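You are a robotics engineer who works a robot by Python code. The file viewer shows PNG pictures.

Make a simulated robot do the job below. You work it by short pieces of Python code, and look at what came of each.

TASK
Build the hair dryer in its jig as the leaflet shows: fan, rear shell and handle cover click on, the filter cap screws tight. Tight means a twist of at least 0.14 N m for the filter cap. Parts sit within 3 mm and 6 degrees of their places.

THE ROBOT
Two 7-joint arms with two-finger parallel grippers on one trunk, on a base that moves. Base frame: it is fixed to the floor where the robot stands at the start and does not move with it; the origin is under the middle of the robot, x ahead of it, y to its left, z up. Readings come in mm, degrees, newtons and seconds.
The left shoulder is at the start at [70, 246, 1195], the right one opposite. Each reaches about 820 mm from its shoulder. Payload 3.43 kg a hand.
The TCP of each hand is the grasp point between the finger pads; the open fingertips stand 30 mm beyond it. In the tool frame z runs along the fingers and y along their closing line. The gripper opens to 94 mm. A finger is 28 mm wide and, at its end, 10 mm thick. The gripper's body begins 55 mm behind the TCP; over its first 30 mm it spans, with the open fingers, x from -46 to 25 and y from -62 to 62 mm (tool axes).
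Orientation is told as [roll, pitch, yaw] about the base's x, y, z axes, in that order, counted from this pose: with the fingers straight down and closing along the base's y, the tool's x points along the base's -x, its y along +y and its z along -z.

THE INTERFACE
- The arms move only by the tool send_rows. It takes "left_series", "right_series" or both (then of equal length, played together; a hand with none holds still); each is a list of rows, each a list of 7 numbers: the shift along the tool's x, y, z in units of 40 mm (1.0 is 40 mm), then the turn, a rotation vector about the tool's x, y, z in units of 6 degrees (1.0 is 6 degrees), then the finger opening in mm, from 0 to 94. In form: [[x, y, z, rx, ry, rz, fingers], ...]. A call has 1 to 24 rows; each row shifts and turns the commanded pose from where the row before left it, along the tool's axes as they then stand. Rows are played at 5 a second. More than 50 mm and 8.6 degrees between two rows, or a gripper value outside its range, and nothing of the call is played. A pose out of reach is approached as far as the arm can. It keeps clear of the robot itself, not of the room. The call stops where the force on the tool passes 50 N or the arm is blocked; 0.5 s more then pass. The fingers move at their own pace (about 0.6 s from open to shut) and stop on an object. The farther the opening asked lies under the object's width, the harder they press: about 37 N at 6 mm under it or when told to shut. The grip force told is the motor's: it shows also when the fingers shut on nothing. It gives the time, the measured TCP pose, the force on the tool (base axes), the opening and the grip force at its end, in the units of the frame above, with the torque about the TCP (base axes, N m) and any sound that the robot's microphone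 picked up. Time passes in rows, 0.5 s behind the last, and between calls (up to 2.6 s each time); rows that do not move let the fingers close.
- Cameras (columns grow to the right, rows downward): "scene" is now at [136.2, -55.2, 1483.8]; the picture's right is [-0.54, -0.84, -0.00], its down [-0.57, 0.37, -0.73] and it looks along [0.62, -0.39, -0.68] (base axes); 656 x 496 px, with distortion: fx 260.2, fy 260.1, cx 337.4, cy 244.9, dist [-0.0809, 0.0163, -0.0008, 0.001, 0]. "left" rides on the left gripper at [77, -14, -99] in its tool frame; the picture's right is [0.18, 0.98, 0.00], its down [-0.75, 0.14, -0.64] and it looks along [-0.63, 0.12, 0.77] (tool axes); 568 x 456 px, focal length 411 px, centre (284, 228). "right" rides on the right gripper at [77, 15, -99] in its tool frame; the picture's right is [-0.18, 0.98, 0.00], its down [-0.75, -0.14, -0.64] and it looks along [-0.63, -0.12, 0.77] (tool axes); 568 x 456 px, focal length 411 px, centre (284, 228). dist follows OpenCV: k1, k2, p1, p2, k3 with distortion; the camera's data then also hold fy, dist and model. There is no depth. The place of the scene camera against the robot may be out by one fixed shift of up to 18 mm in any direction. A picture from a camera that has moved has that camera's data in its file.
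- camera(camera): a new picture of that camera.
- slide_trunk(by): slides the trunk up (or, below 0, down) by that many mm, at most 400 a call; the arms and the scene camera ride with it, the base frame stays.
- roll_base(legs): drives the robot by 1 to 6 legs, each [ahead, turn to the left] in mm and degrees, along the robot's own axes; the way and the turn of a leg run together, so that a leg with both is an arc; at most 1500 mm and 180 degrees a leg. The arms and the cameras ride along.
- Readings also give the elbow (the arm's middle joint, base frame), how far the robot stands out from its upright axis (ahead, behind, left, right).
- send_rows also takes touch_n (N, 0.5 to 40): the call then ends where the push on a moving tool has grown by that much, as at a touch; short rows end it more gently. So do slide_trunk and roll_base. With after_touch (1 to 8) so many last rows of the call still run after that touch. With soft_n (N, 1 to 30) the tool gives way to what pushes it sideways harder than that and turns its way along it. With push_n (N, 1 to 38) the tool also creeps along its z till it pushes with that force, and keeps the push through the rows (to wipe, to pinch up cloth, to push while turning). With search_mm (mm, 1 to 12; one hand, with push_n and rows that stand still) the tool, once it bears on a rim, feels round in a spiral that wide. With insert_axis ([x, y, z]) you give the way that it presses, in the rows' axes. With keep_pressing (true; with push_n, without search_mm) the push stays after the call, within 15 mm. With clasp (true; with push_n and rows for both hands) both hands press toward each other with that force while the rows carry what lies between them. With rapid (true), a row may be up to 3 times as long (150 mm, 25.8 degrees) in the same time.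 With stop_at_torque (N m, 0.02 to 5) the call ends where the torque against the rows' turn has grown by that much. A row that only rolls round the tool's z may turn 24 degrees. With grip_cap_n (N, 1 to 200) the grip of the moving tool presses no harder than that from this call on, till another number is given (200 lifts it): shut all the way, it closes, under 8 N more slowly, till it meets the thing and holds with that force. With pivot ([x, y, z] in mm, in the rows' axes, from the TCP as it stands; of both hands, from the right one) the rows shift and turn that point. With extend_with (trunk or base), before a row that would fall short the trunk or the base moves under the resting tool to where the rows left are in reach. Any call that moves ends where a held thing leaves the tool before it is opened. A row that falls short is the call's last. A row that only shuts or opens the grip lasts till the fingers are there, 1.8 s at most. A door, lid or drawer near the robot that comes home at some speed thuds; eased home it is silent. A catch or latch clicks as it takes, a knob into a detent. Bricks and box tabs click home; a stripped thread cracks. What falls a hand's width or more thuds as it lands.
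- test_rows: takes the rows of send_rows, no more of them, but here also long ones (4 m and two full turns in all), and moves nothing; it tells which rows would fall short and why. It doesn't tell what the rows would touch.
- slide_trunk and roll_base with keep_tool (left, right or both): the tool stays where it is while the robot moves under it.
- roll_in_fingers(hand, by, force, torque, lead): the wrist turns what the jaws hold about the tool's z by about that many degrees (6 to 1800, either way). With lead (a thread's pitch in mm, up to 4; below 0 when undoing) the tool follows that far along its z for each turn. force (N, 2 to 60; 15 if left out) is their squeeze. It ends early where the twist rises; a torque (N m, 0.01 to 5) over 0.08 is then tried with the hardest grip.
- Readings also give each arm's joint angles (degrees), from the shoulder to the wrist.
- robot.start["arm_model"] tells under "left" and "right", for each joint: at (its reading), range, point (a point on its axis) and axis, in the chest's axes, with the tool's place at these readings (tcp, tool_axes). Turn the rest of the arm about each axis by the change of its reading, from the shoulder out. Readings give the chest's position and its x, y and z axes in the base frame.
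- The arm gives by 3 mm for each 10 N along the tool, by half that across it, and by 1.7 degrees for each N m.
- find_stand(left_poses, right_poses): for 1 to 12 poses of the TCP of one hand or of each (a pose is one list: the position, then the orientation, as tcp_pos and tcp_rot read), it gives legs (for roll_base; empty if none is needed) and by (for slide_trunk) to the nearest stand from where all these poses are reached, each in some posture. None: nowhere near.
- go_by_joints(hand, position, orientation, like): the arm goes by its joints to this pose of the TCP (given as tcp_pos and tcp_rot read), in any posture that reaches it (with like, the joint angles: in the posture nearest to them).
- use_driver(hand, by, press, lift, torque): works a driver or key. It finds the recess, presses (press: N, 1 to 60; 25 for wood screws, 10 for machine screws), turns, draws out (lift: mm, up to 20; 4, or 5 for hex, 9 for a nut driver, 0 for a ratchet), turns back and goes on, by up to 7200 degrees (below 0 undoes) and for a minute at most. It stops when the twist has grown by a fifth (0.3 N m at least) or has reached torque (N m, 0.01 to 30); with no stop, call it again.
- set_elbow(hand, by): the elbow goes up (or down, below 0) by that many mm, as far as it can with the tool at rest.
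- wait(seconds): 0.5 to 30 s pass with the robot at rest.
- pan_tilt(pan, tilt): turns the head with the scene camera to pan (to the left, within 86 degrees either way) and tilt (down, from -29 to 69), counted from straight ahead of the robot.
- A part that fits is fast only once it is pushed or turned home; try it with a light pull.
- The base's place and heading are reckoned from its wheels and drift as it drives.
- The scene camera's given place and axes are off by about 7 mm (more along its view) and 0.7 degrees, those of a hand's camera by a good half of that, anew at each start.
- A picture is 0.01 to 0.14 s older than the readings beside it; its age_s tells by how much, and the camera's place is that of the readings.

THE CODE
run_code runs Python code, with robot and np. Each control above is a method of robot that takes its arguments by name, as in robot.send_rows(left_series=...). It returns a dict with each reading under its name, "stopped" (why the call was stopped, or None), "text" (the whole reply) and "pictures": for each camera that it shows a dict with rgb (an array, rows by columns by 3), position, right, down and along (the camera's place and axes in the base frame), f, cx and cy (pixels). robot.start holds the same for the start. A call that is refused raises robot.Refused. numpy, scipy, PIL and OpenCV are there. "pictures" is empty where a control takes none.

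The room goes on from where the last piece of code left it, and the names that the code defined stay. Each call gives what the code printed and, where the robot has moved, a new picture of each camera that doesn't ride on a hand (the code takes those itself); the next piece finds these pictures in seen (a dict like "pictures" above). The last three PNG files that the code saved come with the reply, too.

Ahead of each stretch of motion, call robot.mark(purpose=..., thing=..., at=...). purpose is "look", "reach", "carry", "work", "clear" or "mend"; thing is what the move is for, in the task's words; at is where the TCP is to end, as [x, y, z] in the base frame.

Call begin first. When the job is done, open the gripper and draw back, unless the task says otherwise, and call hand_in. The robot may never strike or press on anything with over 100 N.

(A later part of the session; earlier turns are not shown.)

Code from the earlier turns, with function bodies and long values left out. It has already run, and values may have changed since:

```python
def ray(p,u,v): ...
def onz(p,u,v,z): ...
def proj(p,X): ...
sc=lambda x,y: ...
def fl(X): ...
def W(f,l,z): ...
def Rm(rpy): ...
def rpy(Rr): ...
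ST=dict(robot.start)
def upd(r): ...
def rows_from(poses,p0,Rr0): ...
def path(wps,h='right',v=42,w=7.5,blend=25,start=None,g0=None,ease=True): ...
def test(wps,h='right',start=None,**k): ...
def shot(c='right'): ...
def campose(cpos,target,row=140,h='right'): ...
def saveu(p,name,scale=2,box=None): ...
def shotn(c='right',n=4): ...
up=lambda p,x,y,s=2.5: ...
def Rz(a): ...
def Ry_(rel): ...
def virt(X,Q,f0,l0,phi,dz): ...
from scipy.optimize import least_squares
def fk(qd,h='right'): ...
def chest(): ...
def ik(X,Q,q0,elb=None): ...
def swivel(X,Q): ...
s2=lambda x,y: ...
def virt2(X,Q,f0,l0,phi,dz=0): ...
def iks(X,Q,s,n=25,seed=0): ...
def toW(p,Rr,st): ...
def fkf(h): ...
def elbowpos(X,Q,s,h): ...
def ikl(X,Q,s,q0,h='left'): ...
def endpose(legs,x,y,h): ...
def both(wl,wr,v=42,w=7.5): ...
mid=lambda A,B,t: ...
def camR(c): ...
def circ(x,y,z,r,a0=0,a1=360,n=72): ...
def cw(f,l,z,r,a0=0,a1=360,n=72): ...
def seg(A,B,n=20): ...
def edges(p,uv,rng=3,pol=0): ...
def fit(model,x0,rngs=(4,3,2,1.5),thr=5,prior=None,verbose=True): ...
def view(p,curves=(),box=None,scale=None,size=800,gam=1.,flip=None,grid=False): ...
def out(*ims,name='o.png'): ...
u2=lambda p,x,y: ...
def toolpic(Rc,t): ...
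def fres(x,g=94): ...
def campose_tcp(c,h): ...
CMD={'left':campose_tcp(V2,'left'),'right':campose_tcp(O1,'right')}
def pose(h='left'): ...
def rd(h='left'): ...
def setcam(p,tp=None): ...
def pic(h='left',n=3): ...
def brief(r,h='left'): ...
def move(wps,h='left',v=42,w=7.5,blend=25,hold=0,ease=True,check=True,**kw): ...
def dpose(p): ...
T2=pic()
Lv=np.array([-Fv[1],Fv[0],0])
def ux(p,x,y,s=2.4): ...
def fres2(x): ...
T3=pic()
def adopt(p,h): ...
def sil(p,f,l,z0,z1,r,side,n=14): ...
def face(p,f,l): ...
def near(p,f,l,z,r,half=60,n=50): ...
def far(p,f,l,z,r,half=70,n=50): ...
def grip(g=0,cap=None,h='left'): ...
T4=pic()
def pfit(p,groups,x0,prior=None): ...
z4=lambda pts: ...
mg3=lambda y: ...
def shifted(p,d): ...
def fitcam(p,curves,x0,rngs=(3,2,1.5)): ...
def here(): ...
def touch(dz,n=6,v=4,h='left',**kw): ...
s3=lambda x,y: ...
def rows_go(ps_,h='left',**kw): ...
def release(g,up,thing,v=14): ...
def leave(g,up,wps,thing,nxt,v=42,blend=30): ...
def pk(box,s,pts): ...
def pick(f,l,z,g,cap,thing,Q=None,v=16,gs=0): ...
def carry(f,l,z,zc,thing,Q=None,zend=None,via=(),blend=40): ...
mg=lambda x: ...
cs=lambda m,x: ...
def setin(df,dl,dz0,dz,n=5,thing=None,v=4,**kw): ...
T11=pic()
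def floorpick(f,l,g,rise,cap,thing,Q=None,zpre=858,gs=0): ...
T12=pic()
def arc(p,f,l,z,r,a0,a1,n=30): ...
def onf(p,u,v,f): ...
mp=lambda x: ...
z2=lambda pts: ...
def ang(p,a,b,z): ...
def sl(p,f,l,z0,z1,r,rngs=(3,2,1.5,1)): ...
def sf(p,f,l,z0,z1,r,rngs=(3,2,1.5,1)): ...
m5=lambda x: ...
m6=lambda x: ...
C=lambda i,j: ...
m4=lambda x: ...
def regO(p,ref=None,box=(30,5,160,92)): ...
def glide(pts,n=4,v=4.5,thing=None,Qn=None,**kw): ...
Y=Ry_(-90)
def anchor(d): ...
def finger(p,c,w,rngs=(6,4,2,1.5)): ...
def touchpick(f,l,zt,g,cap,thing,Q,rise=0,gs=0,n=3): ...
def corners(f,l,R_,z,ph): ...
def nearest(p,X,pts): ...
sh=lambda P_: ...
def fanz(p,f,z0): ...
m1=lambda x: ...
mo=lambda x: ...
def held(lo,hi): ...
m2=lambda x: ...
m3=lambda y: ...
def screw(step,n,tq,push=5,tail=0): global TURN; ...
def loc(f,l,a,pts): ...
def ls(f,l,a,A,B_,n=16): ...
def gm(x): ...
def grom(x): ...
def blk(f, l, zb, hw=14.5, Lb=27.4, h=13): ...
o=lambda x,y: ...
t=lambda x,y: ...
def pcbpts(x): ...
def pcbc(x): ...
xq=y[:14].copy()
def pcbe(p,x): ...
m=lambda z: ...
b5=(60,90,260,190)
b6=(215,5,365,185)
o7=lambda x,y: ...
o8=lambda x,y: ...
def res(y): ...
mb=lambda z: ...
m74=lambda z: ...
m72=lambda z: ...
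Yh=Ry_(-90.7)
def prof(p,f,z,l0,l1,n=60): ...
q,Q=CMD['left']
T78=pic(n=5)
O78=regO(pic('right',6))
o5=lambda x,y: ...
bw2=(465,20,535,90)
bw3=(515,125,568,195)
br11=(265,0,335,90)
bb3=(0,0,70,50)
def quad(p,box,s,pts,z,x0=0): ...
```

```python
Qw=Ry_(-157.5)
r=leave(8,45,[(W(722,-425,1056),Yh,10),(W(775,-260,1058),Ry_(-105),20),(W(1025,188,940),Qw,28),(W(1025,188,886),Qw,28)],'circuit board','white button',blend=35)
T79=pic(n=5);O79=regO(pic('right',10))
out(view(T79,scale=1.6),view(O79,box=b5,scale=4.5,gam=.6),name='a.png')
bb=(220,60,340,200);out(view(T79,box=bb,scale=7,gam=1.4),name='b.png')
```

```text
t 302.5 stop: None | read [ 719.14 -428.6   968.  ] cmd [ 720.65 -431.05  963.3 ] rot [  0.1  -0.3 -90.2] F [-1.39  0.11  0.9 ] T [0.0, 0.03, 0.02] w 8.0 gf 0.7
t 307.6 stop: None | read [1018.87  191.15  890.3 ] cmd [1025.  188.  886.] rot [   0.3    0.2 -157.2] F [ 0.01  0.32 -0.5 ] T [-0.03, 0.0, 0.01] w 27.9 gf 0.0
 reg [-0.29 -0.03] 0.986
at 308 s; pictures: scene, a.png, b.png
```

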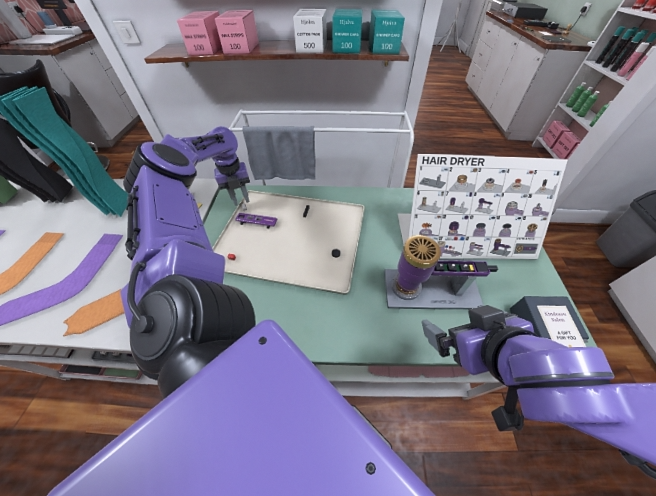

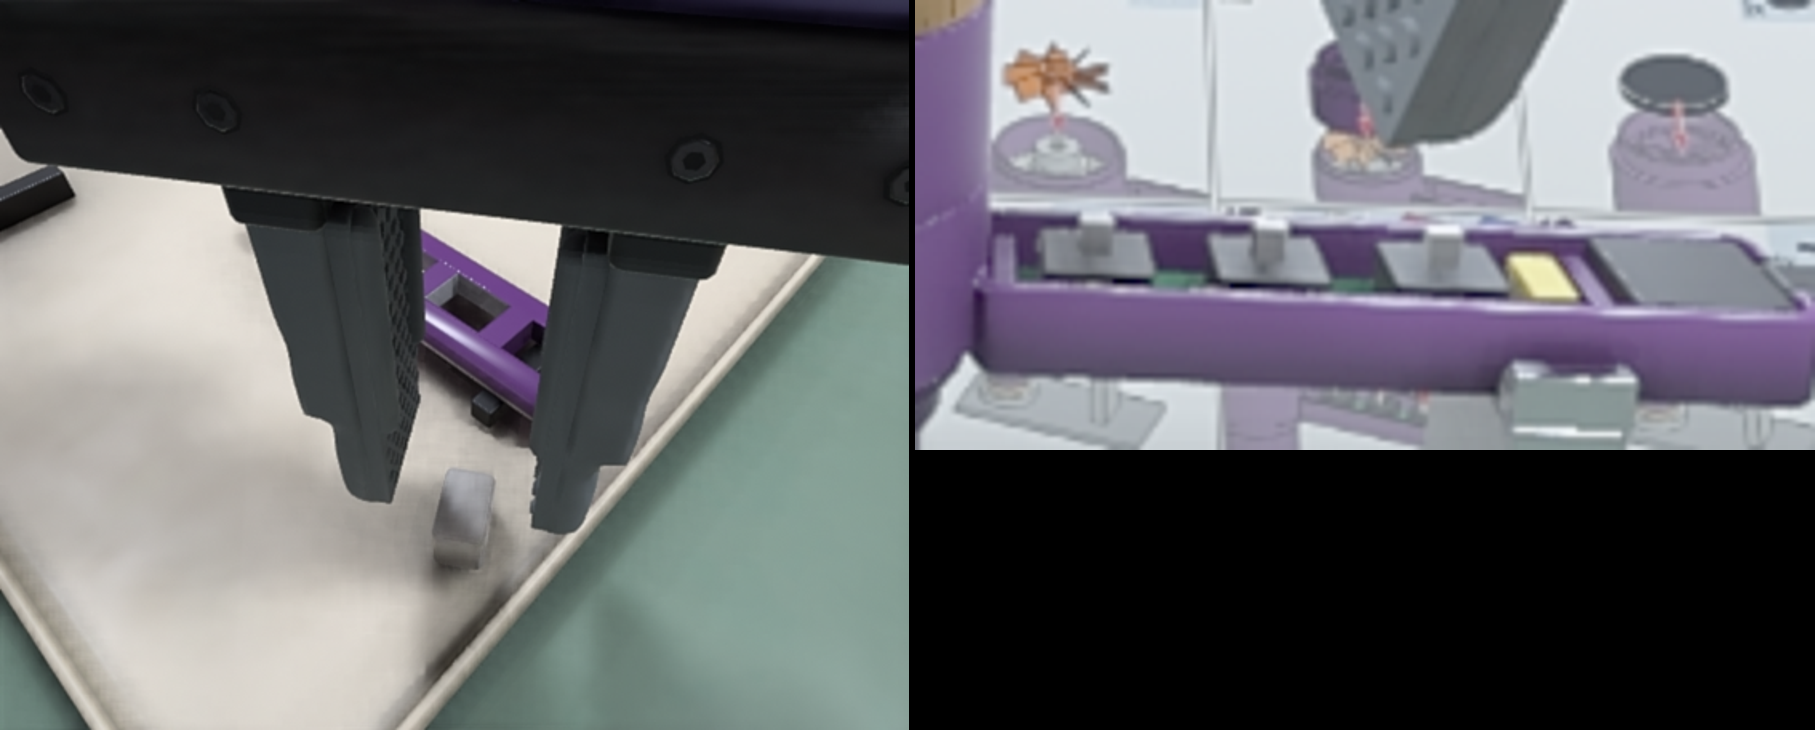

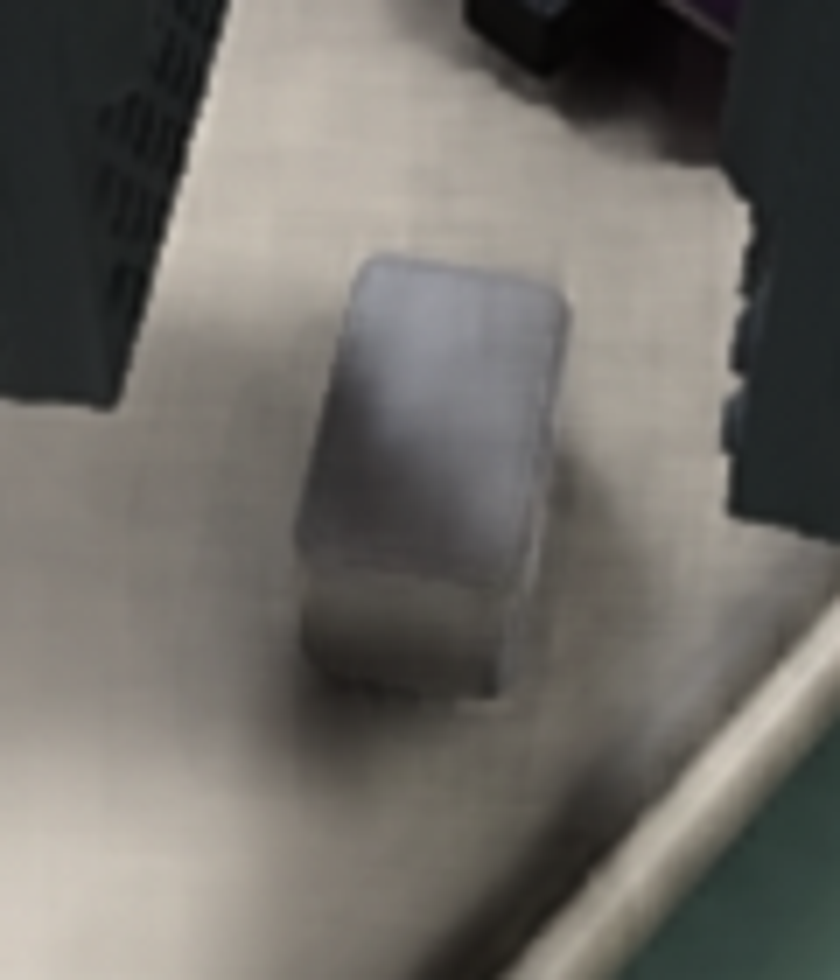

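```python
def btn(x):
    f,l,a,hl,hw,z0,h=x;D={}
    for nm,(ds,du) in dict(FL=(1,1),FR=(1,-1),NR=(-1,-1),NL=(-1,1)).items():
        D['t'+nm]=loc(f,l,a,[(ds*hl,du*hw,z0+h)])[0];D['b'+nm]=loc(f,l,a,[(ds*hl,du*hw,z0)])[0]
    return D
def btnc(x):
    D=btn(x);E=(('FL','FR'),('FR','NR'),('NR','NL'),('NL','FL'))
    return [np.concatenate([seg(D[k+a],D[k+b],10) for a,b in E]) for k in 'tb']
def bfit(p,box,s,A,x0,pr,xo=0):
    def res(x):
        D=btn(x);return np.concatenate([proj(p,D[k][None])[0]-pk(box,s,[(v[0]-xo,v[1])])[0] for k,v in A.items()]+[pr(x)])
    so=least_squares(res,x0);print(np.round(so.x,2),np.round(so.fun,1));return so.x
xr=bfit(T12,(270,20,370,130),6,dict(tFL=(975,82),tFR=(1215,170),tNR=(1058,590),tNL=(795,472),bNL=(850,580),bNR=(1075,668)),[807,172,-99,10,6,820,14],lambda x:[(x[5]-820)*5],756)
xw=bfit(T79,bb,7,dict(tFL=(365,251),tFR=(575,286),tNR=(527,598),tNL=(291,555),bNL=(301,668),bNR=(505,703)),[1025,188,-157,10,6,820,14],lambda x:[(x[5]-820.5)*5])
full=(0,0,568,456)
for z in (828,832,836):
    P=np.array([fl(onz(T79,*pk(full,1.6,[q])[0],z)) for q in ((400,728),(495,610),(645,440),(810,260))]);print(z,np.round(P[:,:2],1).tolist())
for g in (20,24):print(g,np.round([fl(q)[:2] for q in loc(xw[0],xw[1],xw[2],[(s,-(g/2+10),0) for s in (-14,14)])],1).tolist())
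out(view(T79,btnc(xw),box=bb,scale=6,gam=1.4),view(T12,btnc(xr),box=(270,20,370,130),scale=6))
```

```text
[807.15 172.08 -99.27   9.86   6.3  820.    16.24] [-0.5 -0.5 -0.3  0.2  0.3  1.6 -0.1 -0.9  1.   0.4 -0.5 -0.8  0. ]
[1026.21  187.45 -157.84    9.92    6.37  820.5    14.94] [ 0.2  0.1  0.  -0.   0.9  0.1 -0.3 -0.1  0.2  0.3 -0.9 -0.4 -0. ]
828 [[1074.5, 202.0], [1042.2, 206.1], [977.9, 217.1], [873.9, 236.6]]
832 [[1075.0, 202.7], [1043.5, 206.7], [980.9, 217.4], [879.5, 236.4]]
836 [[1075.5, 203.4], [1044.8, 207.3], [983.8, 217.7], [885.2, 236.2]]
20 [[1031.6, 211.3], [1005.7, 200.7]]
24 [[1030.9, 213.1], [1004.9, 202.5]]
at 308 s; pictures: o.png
```

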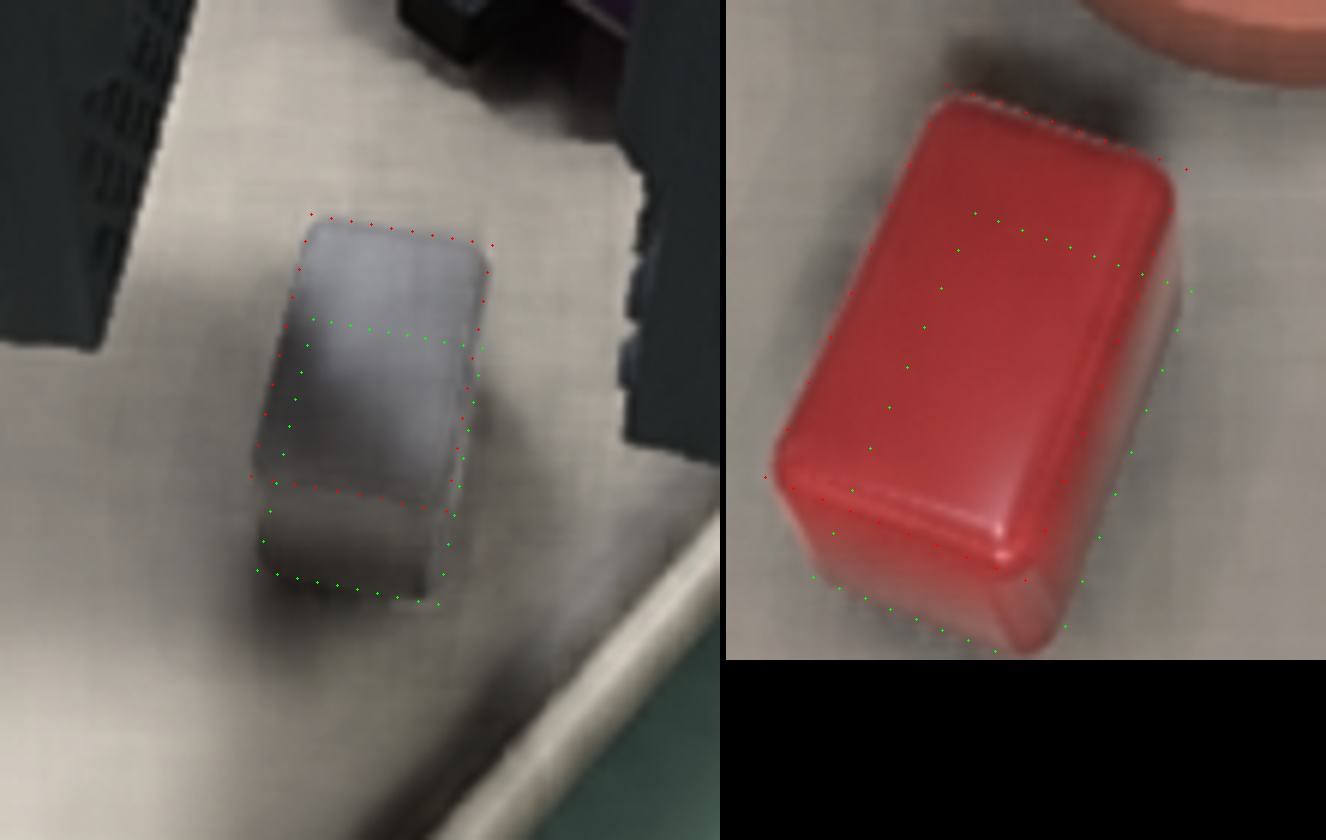

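```python
bc=(215,180,320,330)
out(view(T79,box=bc,scale=6,gam=.6),view(T3,box=(300,0,568,140),scale=3.5,gam=1.2),name='a.png')
fing=lambda f,l,a,g,z:[np.concatenate([ls(f,l,a,(-14,sg*u,z),(14,sg*u,z),12) for u in (g/2,g/2+10)]) for sg in (1,-1)]
Gw=fl(loc(xw[0],xw[1],xw[2],[(7.5,0,857.5)])[0]);print(Gw)
out(view(T79,fing(Gw[0],Gw[1],xw[2],18,830),box=(190,50,380,260),scale=4.5,gam=.8),name='b.png')
```

```text
[1019.26  184.62  857.5 ]
at 308 s; pictures: a.png, b.png
```

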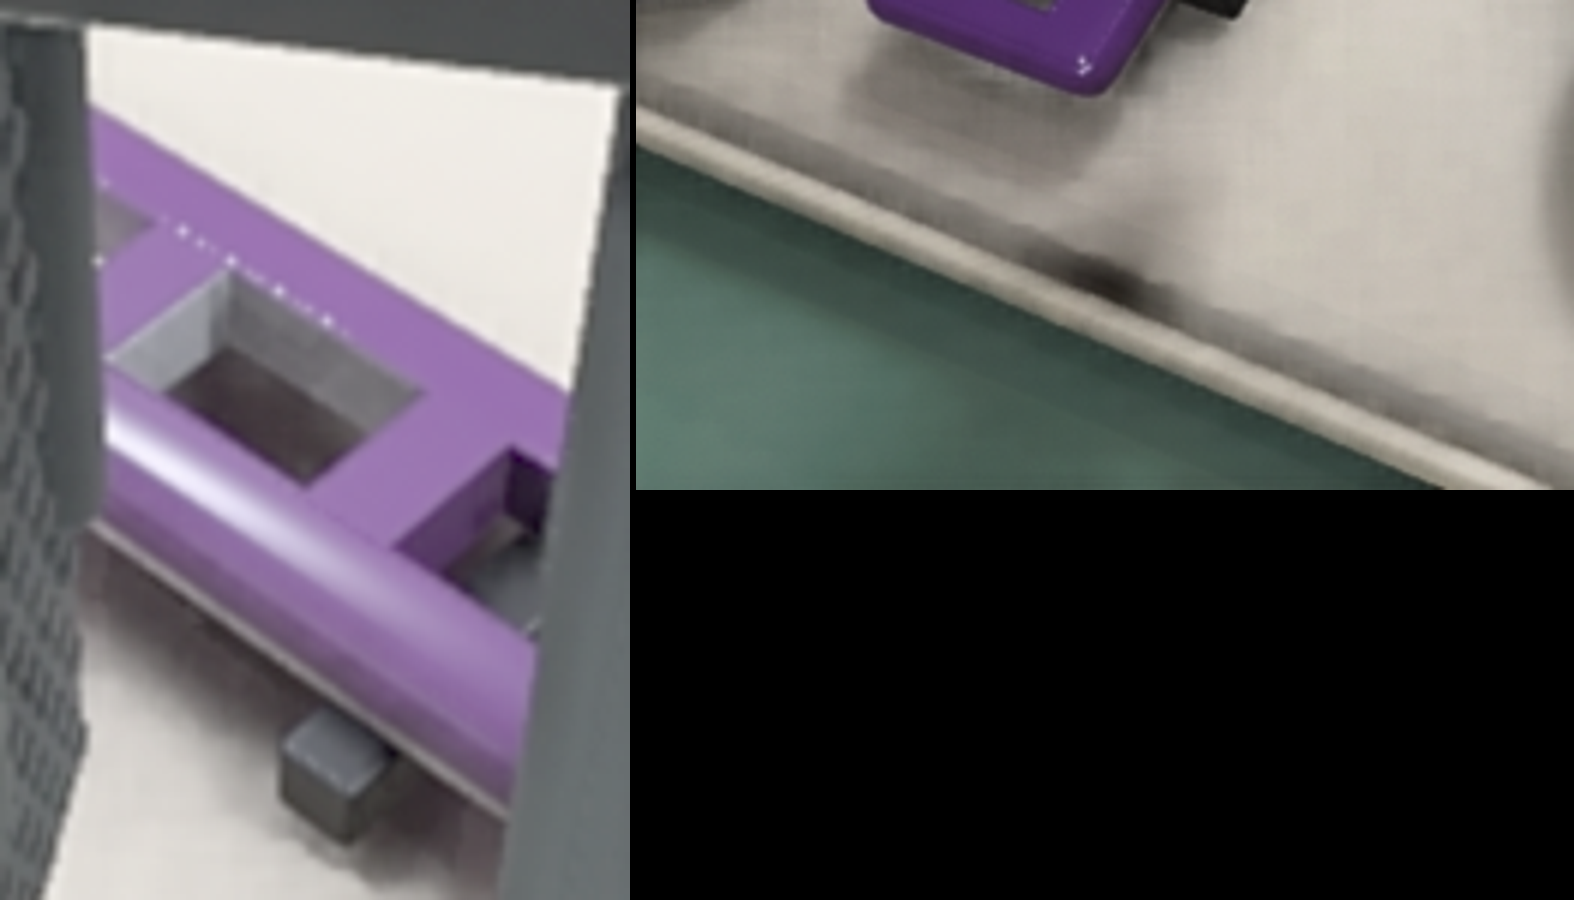

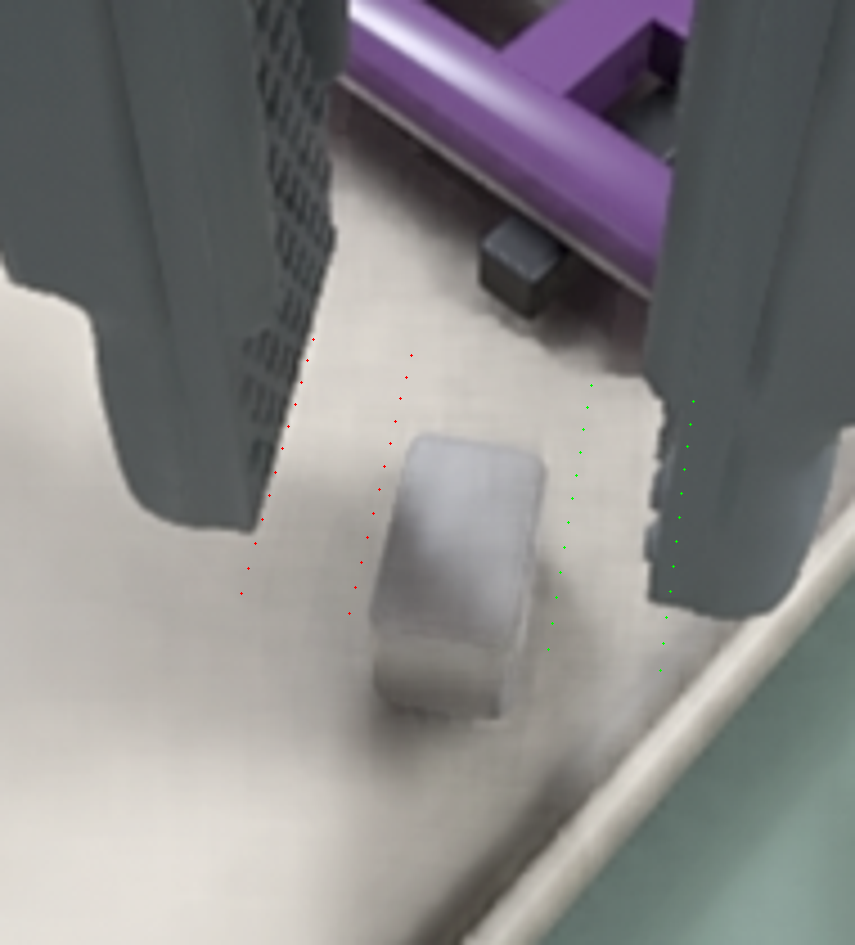

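```python
Qw=Ry_(xw[2]);robot.mark(purpose='reach',thing='white button',at=W(Gw[0],Gw[1],857).tolist())
r=move([(W(Gw[0],Gw[1],872),Qw,18),(W(Gw[0],Gw[1],857),Qw,18)],v=9,blend=5,touch_n=5)
if not r['stopped']:
    r=grip(0,20);held(9,15)
T80=pic(n=5);out(view(T80,btnc(xw),box=(210,70,380,260),scale=5,gam=.9))
```

```text
t 309.4 stop: None | read [1014.74  188.88  860.5 ] cmd [1019.26  184.62  857.  ] rot [   0.2    0.1 -157.3] F [ 0.32 -0.01 -0.8 ] T [0.02, -0.01, -0.03] w 17.9 gf 0.0
t 310.1 stop: None | read [1014.96  188.84  860.3 ] cmd [1019.26  184.62  857.  ] rot [   0.3    0.  -157.3] F [-0.41  1.03  0.8 ] T [0.01, 0.03, -0.01] w 12.5 gf 18.9
at 310 s; pictures: scene, o.png
```

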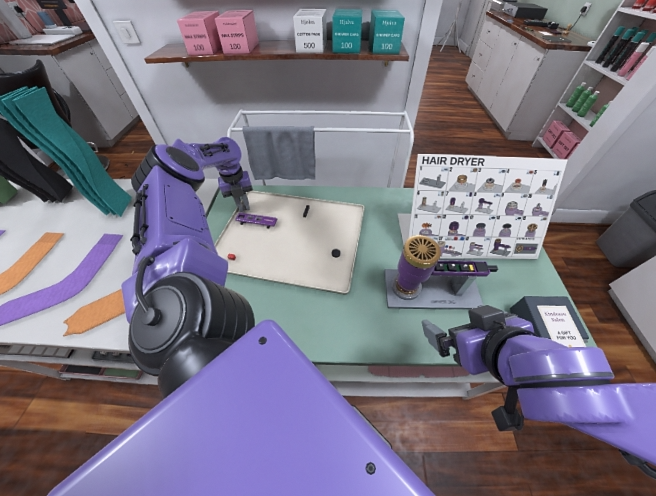

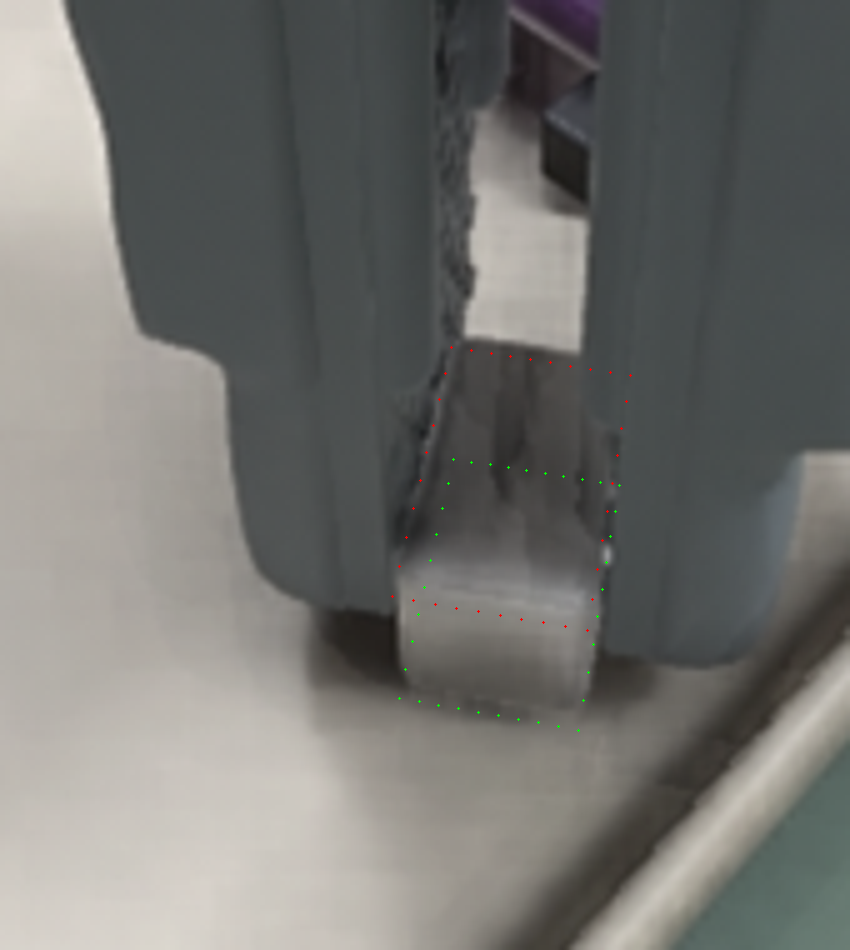

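```python
c=here();robot.mark(purpose='carry',thing='white button',at=W(720.2,-468,982).tolist())
r=move([(W(c[0],c[1],930),Qw,0),(W(775,-250,1060),Ry_(-100),0),(W(720.2,-455,1062),Yh,0),(W(720.2,-468,1010),Yh,0),(W(720.2,-468,982),Yh,0)],blend=35)
held(9,15)
T81=pic(n=8);O81=regO(pic('right',10))
b9=(105,110,175,170)
out(view(T81,box=(215,0,375,200),scale=4.5,gam=.55),view(O81,box=b9,scale=15,gam=.7))
```

```text
t 315.3 stop: None | read [ 719.15 -464.89  985.9 ] cmd [ 720.2 -468.   982. ] rot [  0.2   0.  -90.3] F [ 0.05 -0.51  0.1 ] T [-0.01, -0.01, -0.01] w 12.5 gf 18.3
 reg [-0.11 -0.04] 0.987
at 315 s; pictures: scene, o.png
```

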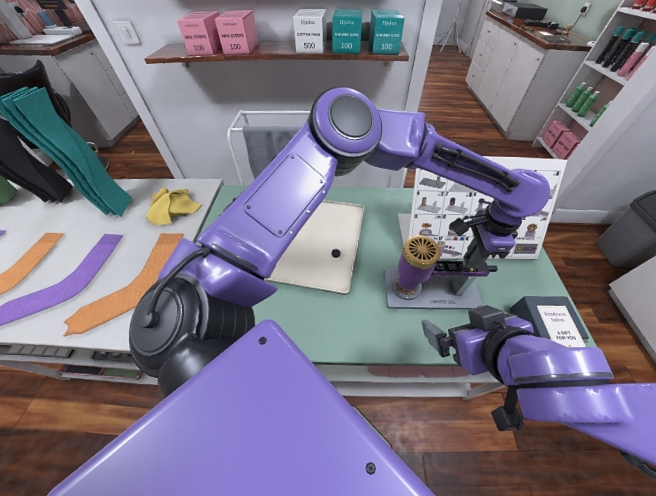

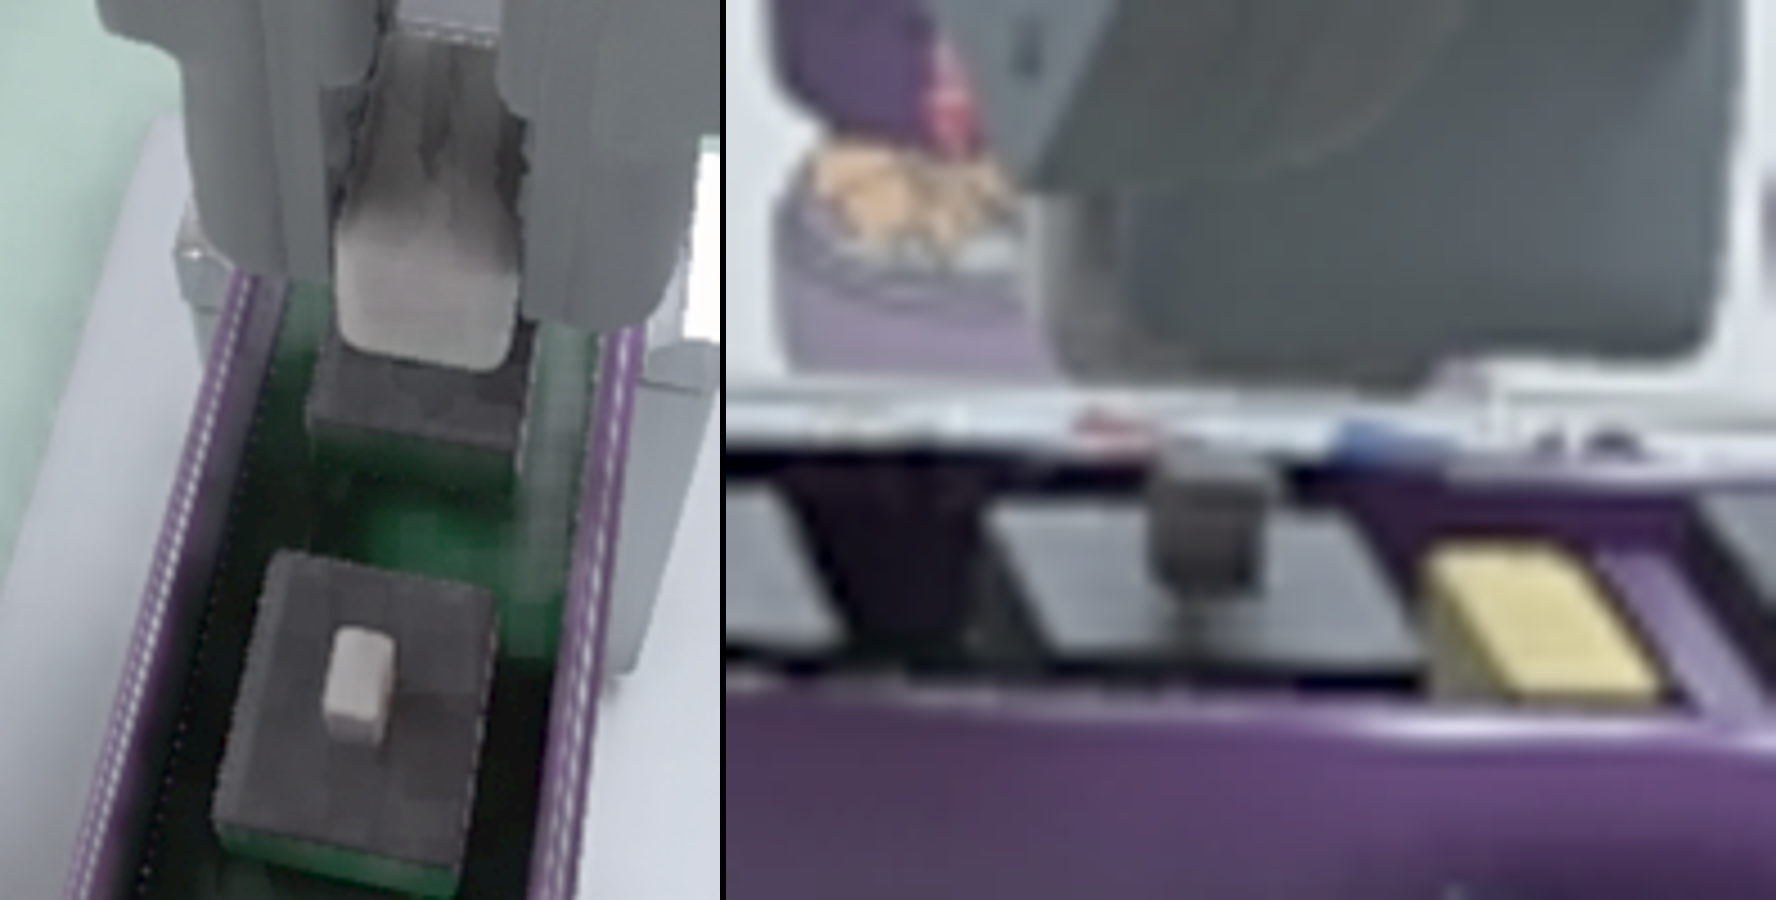

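```python
o9=lambda x,y:pk(b9,15,[(x-726,y)])[0]
print('btn',onf(O81,*o9(1031,250),725.5),onf(O81,*o9(1434,378),714.9),onf(O81,*o9(1250,393),713.9))
print('stem',onf(O81,*o9(1147,520),722),onf(O81,*o9(1263,550),718.3),onf(O81,*o9(1210,455),722))
print('switch',onf(O81,*o9(985,512),729),onf(O81,*o9(1345,515),729),onf(O81,*o9(1052,652),711.4),onf(O81,*o9(1428,660),711.4))
bx81=(215,0,375,200)
def pfitP(p,box,s,A,x0,xo=0,wz=.5):
    def mk(y): x=xq.copy();x[:3]=y[:3];x[[7,10,13]]+=y[3]-xq[10];return x
    def res(y):
        D=pcbpts(mk(y));return np.concatenate([proj(p,D[k][None])[0]-pk(box,s,[(v[0]-xo,v[1])])[0] for k,v in A.items()]+[[(y[3]-x0[3])*wz]])
    so=least_squares(res,x0,loss='soft_l1',f_scale=.5);print('pcb',np.round(so.x,2),np.round(so.fun,1));return mk(so.x)
x81=pfitP(T81,bx81,4.5,dict(s2FL=(273,547),s2FR=(499,587),s2NR=(462,866),s2NL=(213,817),t2FL=(335,624),t2FR=(396,631),t2NR=(383,721),t2NL=(321,711),s3NL=(306,415),s3NR=(520,451)),[720.3,-430,-90.7,932.7],wz=3)
print('stem3',fl(loc(x81[0],x81[1],x81[2],[(xq[3],0,940)])[0]))
out(view(T81,pcbc(x81),box=(240,60,350,200),scale=7,gam=.7),view(T80,box=(240,60,350,200),scale=7,gam=.8))
```

```text
btn [ 725.5  -455.04  951.11] [ 714.9  -473.76  948.79] [ 713.9  -464.01  948.06]
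stem [ 722.   -461.37  937.01] [ 718.3  -466.6   937.14] [ 722.   -464.47  940.92]
switch [ 729.   -454.39  934.04] [ 729.   -474.06  934.52] [ 711.4  -454.03  934.07] [ 711.4  -473.55  934.32]
pcb [ 721.02 -429.62  -90.16  932.74] [-0.9 -1.1  0.9 -1.   1.5  0.1 -1.  -0.3 -1.6 -0.3  0.7 -0.8  1.1  0.6 -1.   0.6 -0.7  1.2  0.8  1.3  0.1]
stem3 [ 720.93 -461.4   940.  ]
at 315 s; pictures: o.png
```

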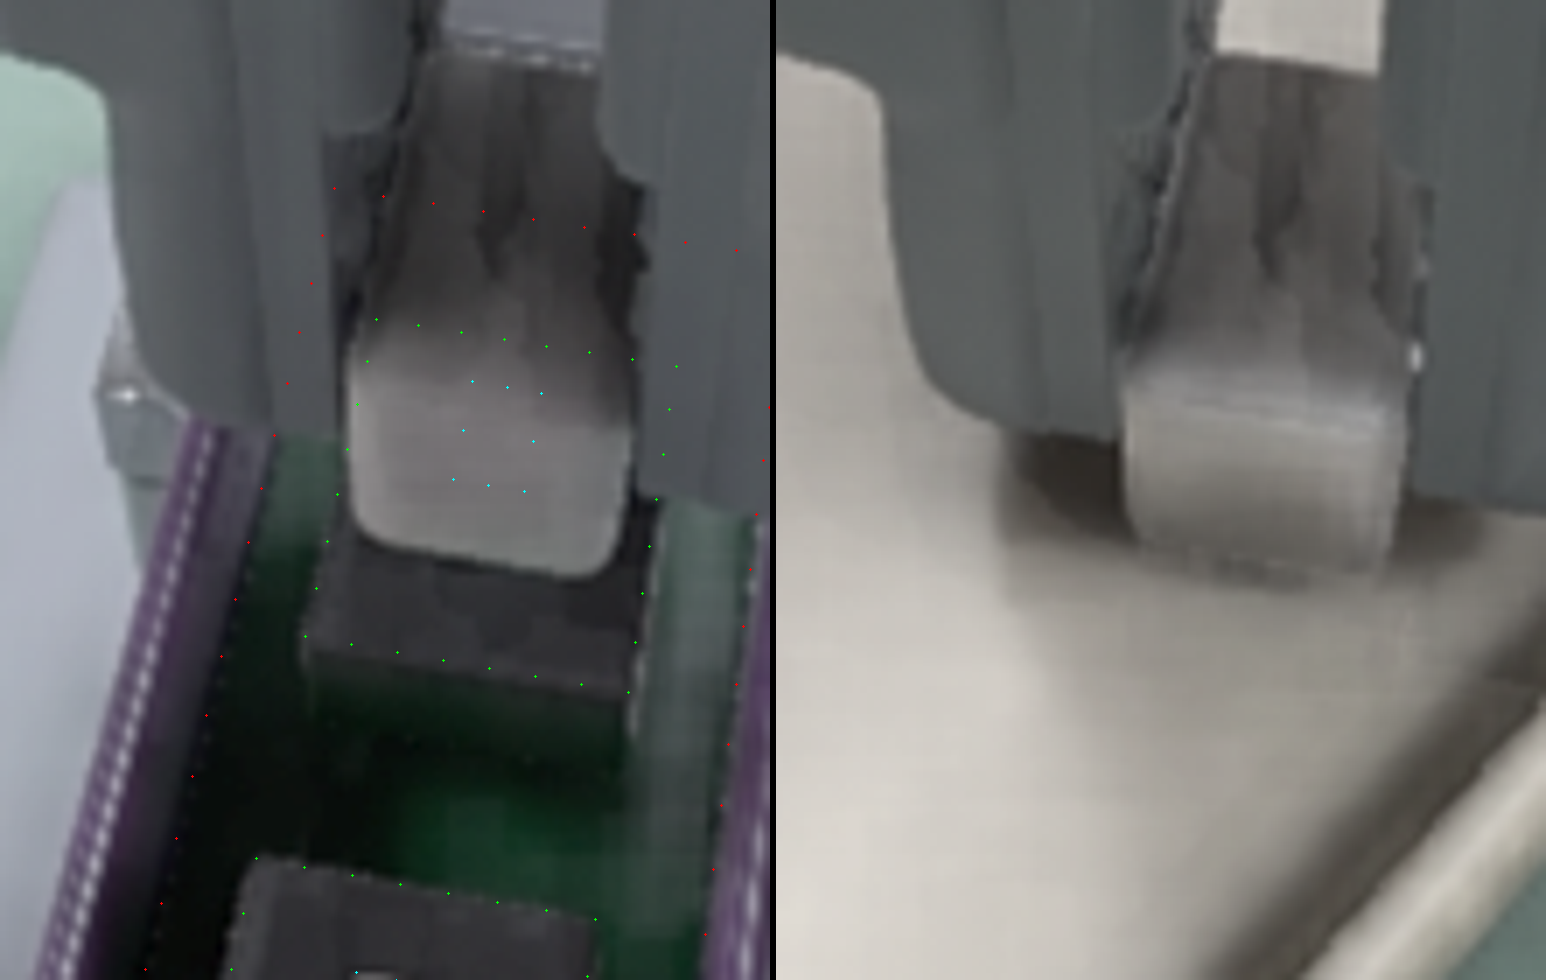

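```python
bt=(240,60,350,200);t=lambda x,y:pk(bt,7,[(x,y)])[0]
def onl(p,u,v,l):
    o,d=ray(p,u,v);return fl(o+d*(l-o@Lv)/(d@Lv))
print([fl(onz(T81,*t(*q),947)) for q in ((390,544),(585,577))])
print([onl(T81,*t(*q),-453.2) for q in ((348,430),(350,480),(631,470),(626,520))])
print([fl(onz(T81,*t(*q),932.7)) for q in ((306,630),(632,690),(325,540),(655,540))])
print([fl(onz(T81,*t(*q),961.5)) for q in ((445,57),(590,73))])
```

```text
[array([ 724.74, -451.04,  947.  ]), array([ 714.93, -451.  ,  947.  ])]
[array([ 727.08, -453.2 ,  954.14]), array([ 727.14, -453.2 ,  948.85]), array([ 713.29, -453.2 ,  954.69]), array([ 713.29, -453.2 ,  949.36])]
[array([ 729.8 , -451.98,  932.7 ]), array([ 712.02, -451.7 ,  932.7 ]), array([ 729.85, -457.26,  932.7 ]), array([ 711.93, -460.41,  932.7 ])]
[array([ 725.39, -470.54,  961.5 ]), array([ 718.09, -470.84,  961.5 ])]
at 315 s; pictures: none, as the robot has not moved
```

```python
r=glide([(0.7,-0.3,-2.5),(0.7,-0.3,-17.5)],n=4,v=2.6,thing='white button')
T82=pic(n=5);O82=regO(pic('right',8))
out(view(T82,box=(215,0,375,200),scale=4.5,gam=.55),view(O82,box=b9,scale=15,gam=.7))
```

```text
t 317.4 stop: stopped in row 8 (left hand): the force on the tool changed by as much as was asked; the commanded pose now lies on the row's line, as far along as the tool got | read [ 719.07 -465.33  973.8 ] cmd [ 721.57 -469.33  969.5 ] rot [  0.1   0.  -90.3] F [0.68 0.51 1.6 ] T [0.01, 0.02, -0.01] w 12.5 gf 19.0
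   > stopped in row 8 (left hand): the force on the tool changed by as much as was asked; the commanded pose now lies on the row's line, as far along as the tool got
 at [ 720.9 -468.3  969.5]
 reg [-0.25  0.25] 0.977
at 317 s; pictures: scene, o.png
```

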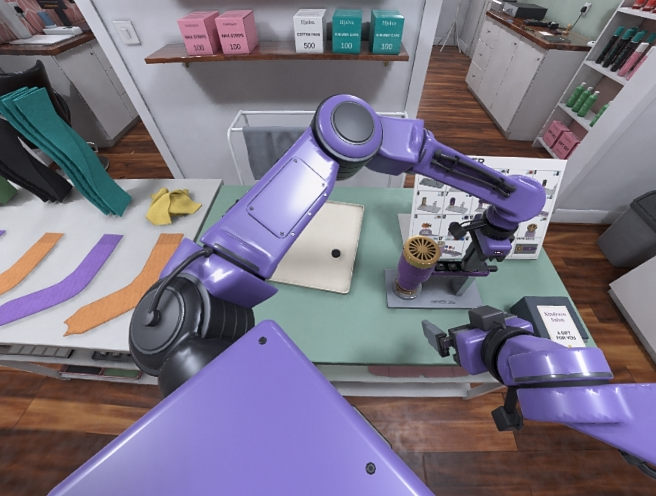

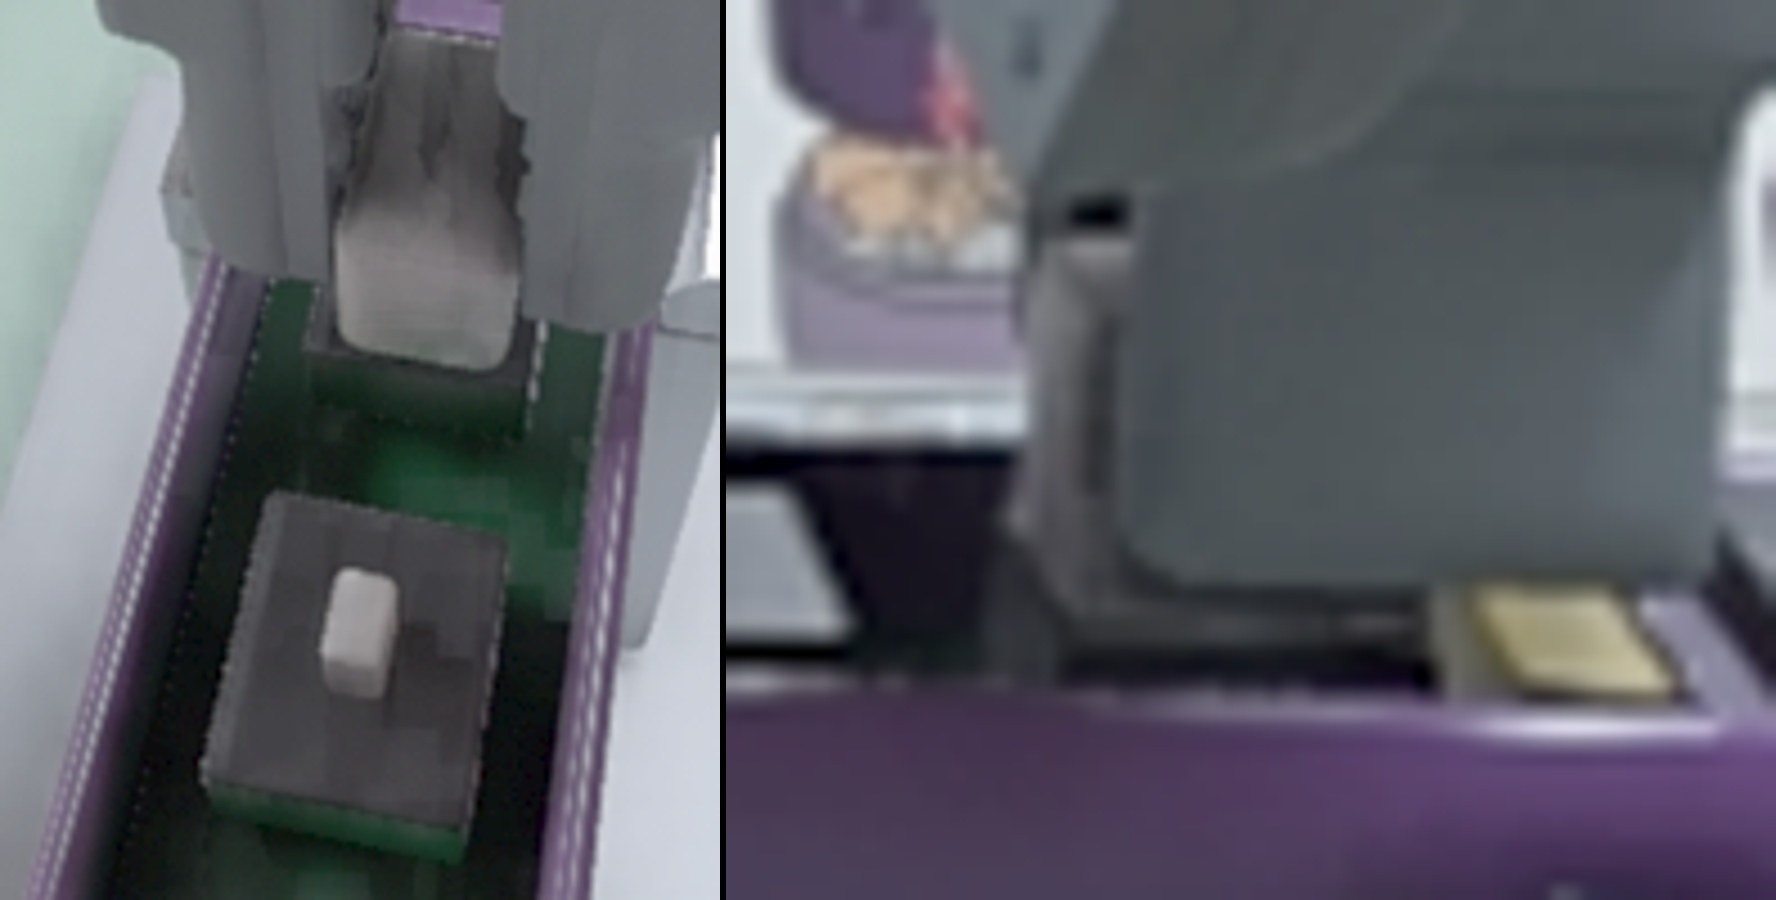

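```python
Qr=Ry_(xr[2]);Gr=fl(loc(xr[0],xr[1],xr[2],[(4.5,0,857)])[0]);print(Gr)
r=leave(20,45,[(W(722,-450,1056),Yh,20),(W(740,-260,1058),Yh,22),(W(Gr[0],Gr[1],940),Qr,22),(W(Gr[0],Gr[1],884),Qr,22)],'white button','red button',blend=35)
T83=pic(n=5);O83=regO(pic('right',10))
out(view(T83,btnc(xr),box=full,scale=1.6),view(O83,box=b5,scale=4.5,gam=.6),name='a.png')
out(view(T83,btnc(xr),box=bb,scale=7,gam=.9),name='b.png')
```

```text
[806.43 167.63 857.  ]
t 318.0 stop: None | read [ 719.13 -465.53  973.6 ] cmd [ 720.9 -468.3  969.5] rot [  0.1   0.  -90.3] F [-0.1  0.7  0. ] T [-0.01, 0.02, 0.04] w 20.4 gf 0.1
t 322.6 stop: None | read [801.84 171.39 886.  ] cmd [806.43 167.63 884.  ] rot [  0.1   0.  -98.7] F [-0.18  0.26 -0.2 ] T [0.0, -0.02, 0.01] w 21.5 gf 0.1
 reg [-0.43  0.25] 0.978
at 323 s; pictures: scene, a.png, b.png
```

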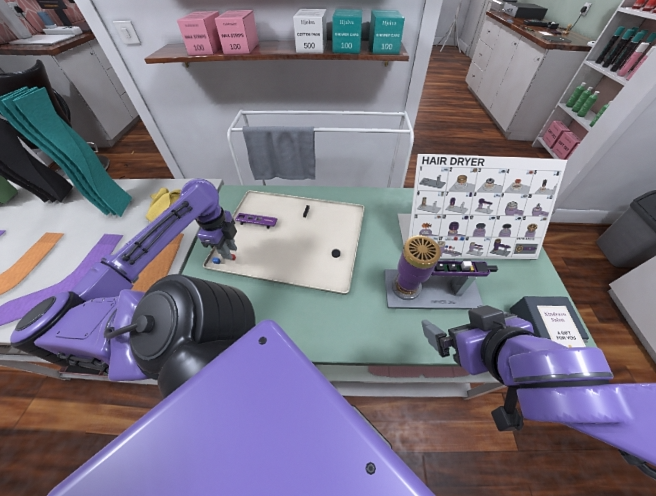

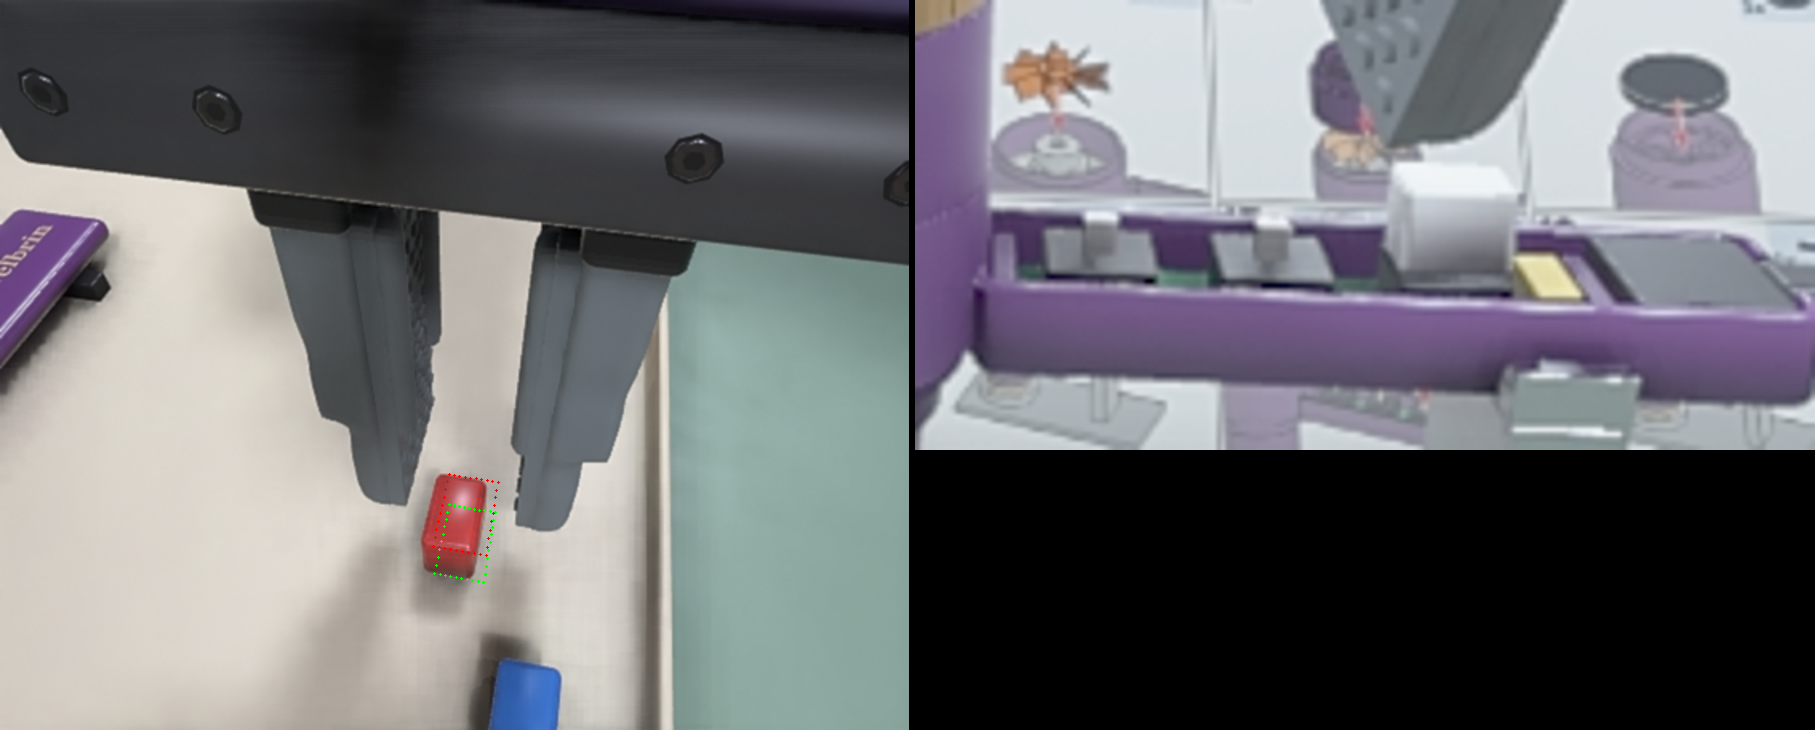

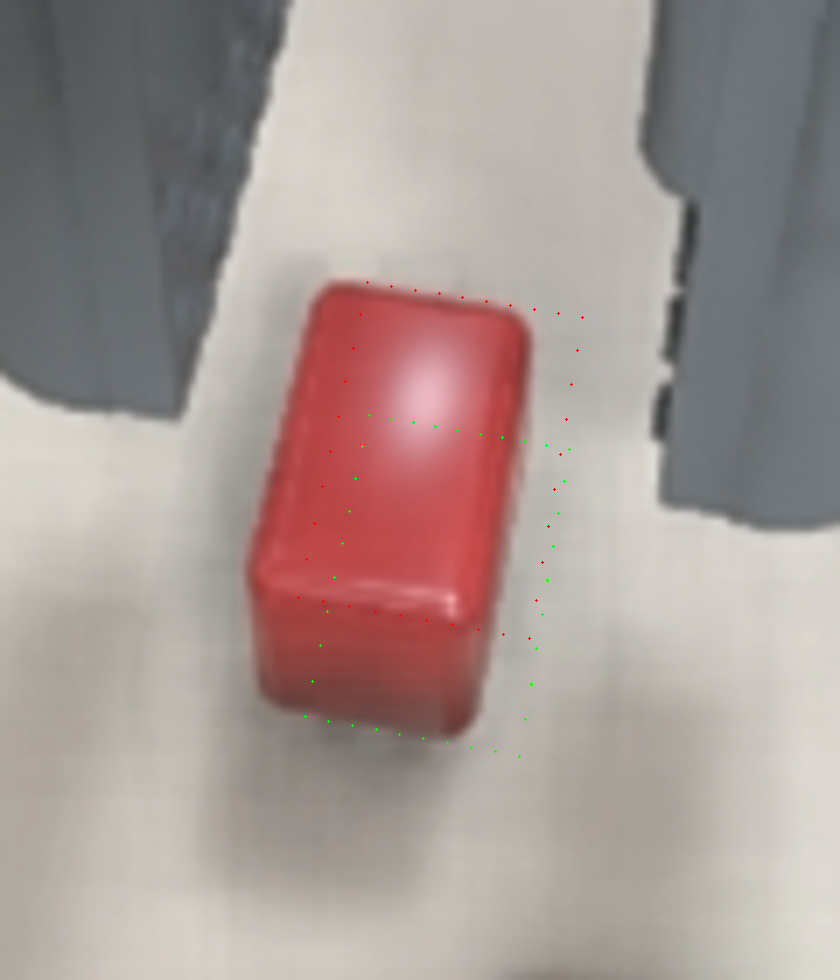

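```python
print(ST['left_elbow'],ST['left_joint angles'])
xr2=bfit(T83,bb,7,dict(tFL=(319,277),tFR=(538,311),tNR=(484,632),tNL=(243,592),bNL=(256,703),bNR=(474,743)),xr,lambda x:[(x[5]-821.5)*2,(x[6]-16)*2])
bl=(205,0,285,60)
out(view(T83,btnc(xr2),box=bb,scale=5,gam=.9),view(T83,box=bl,scale=10))
print([np.round(fl(onz(T83,*pk(full,1.6,[q])[0],830)),1) for q in ((655,700),(658,400))])
```

```text
[540.3, 122.3, 1090.4] [117.4, 139.1, 61.8, 112.4, -77.6, -108.4, -41.8]
[809.88 172.22 -99.2    9.75   6.44 821.48  15.78] [ 0.2  0.2  0.  -0.1  0.2  0.2 -0.3  0.5  0.1 -0.4 -0.2 -0.4 -0.  -0.4]
[array([766.7, 211.3, 830. ]), array([752.2, 131.7, 830. ])]
at 323 s; pictures: o.png
```

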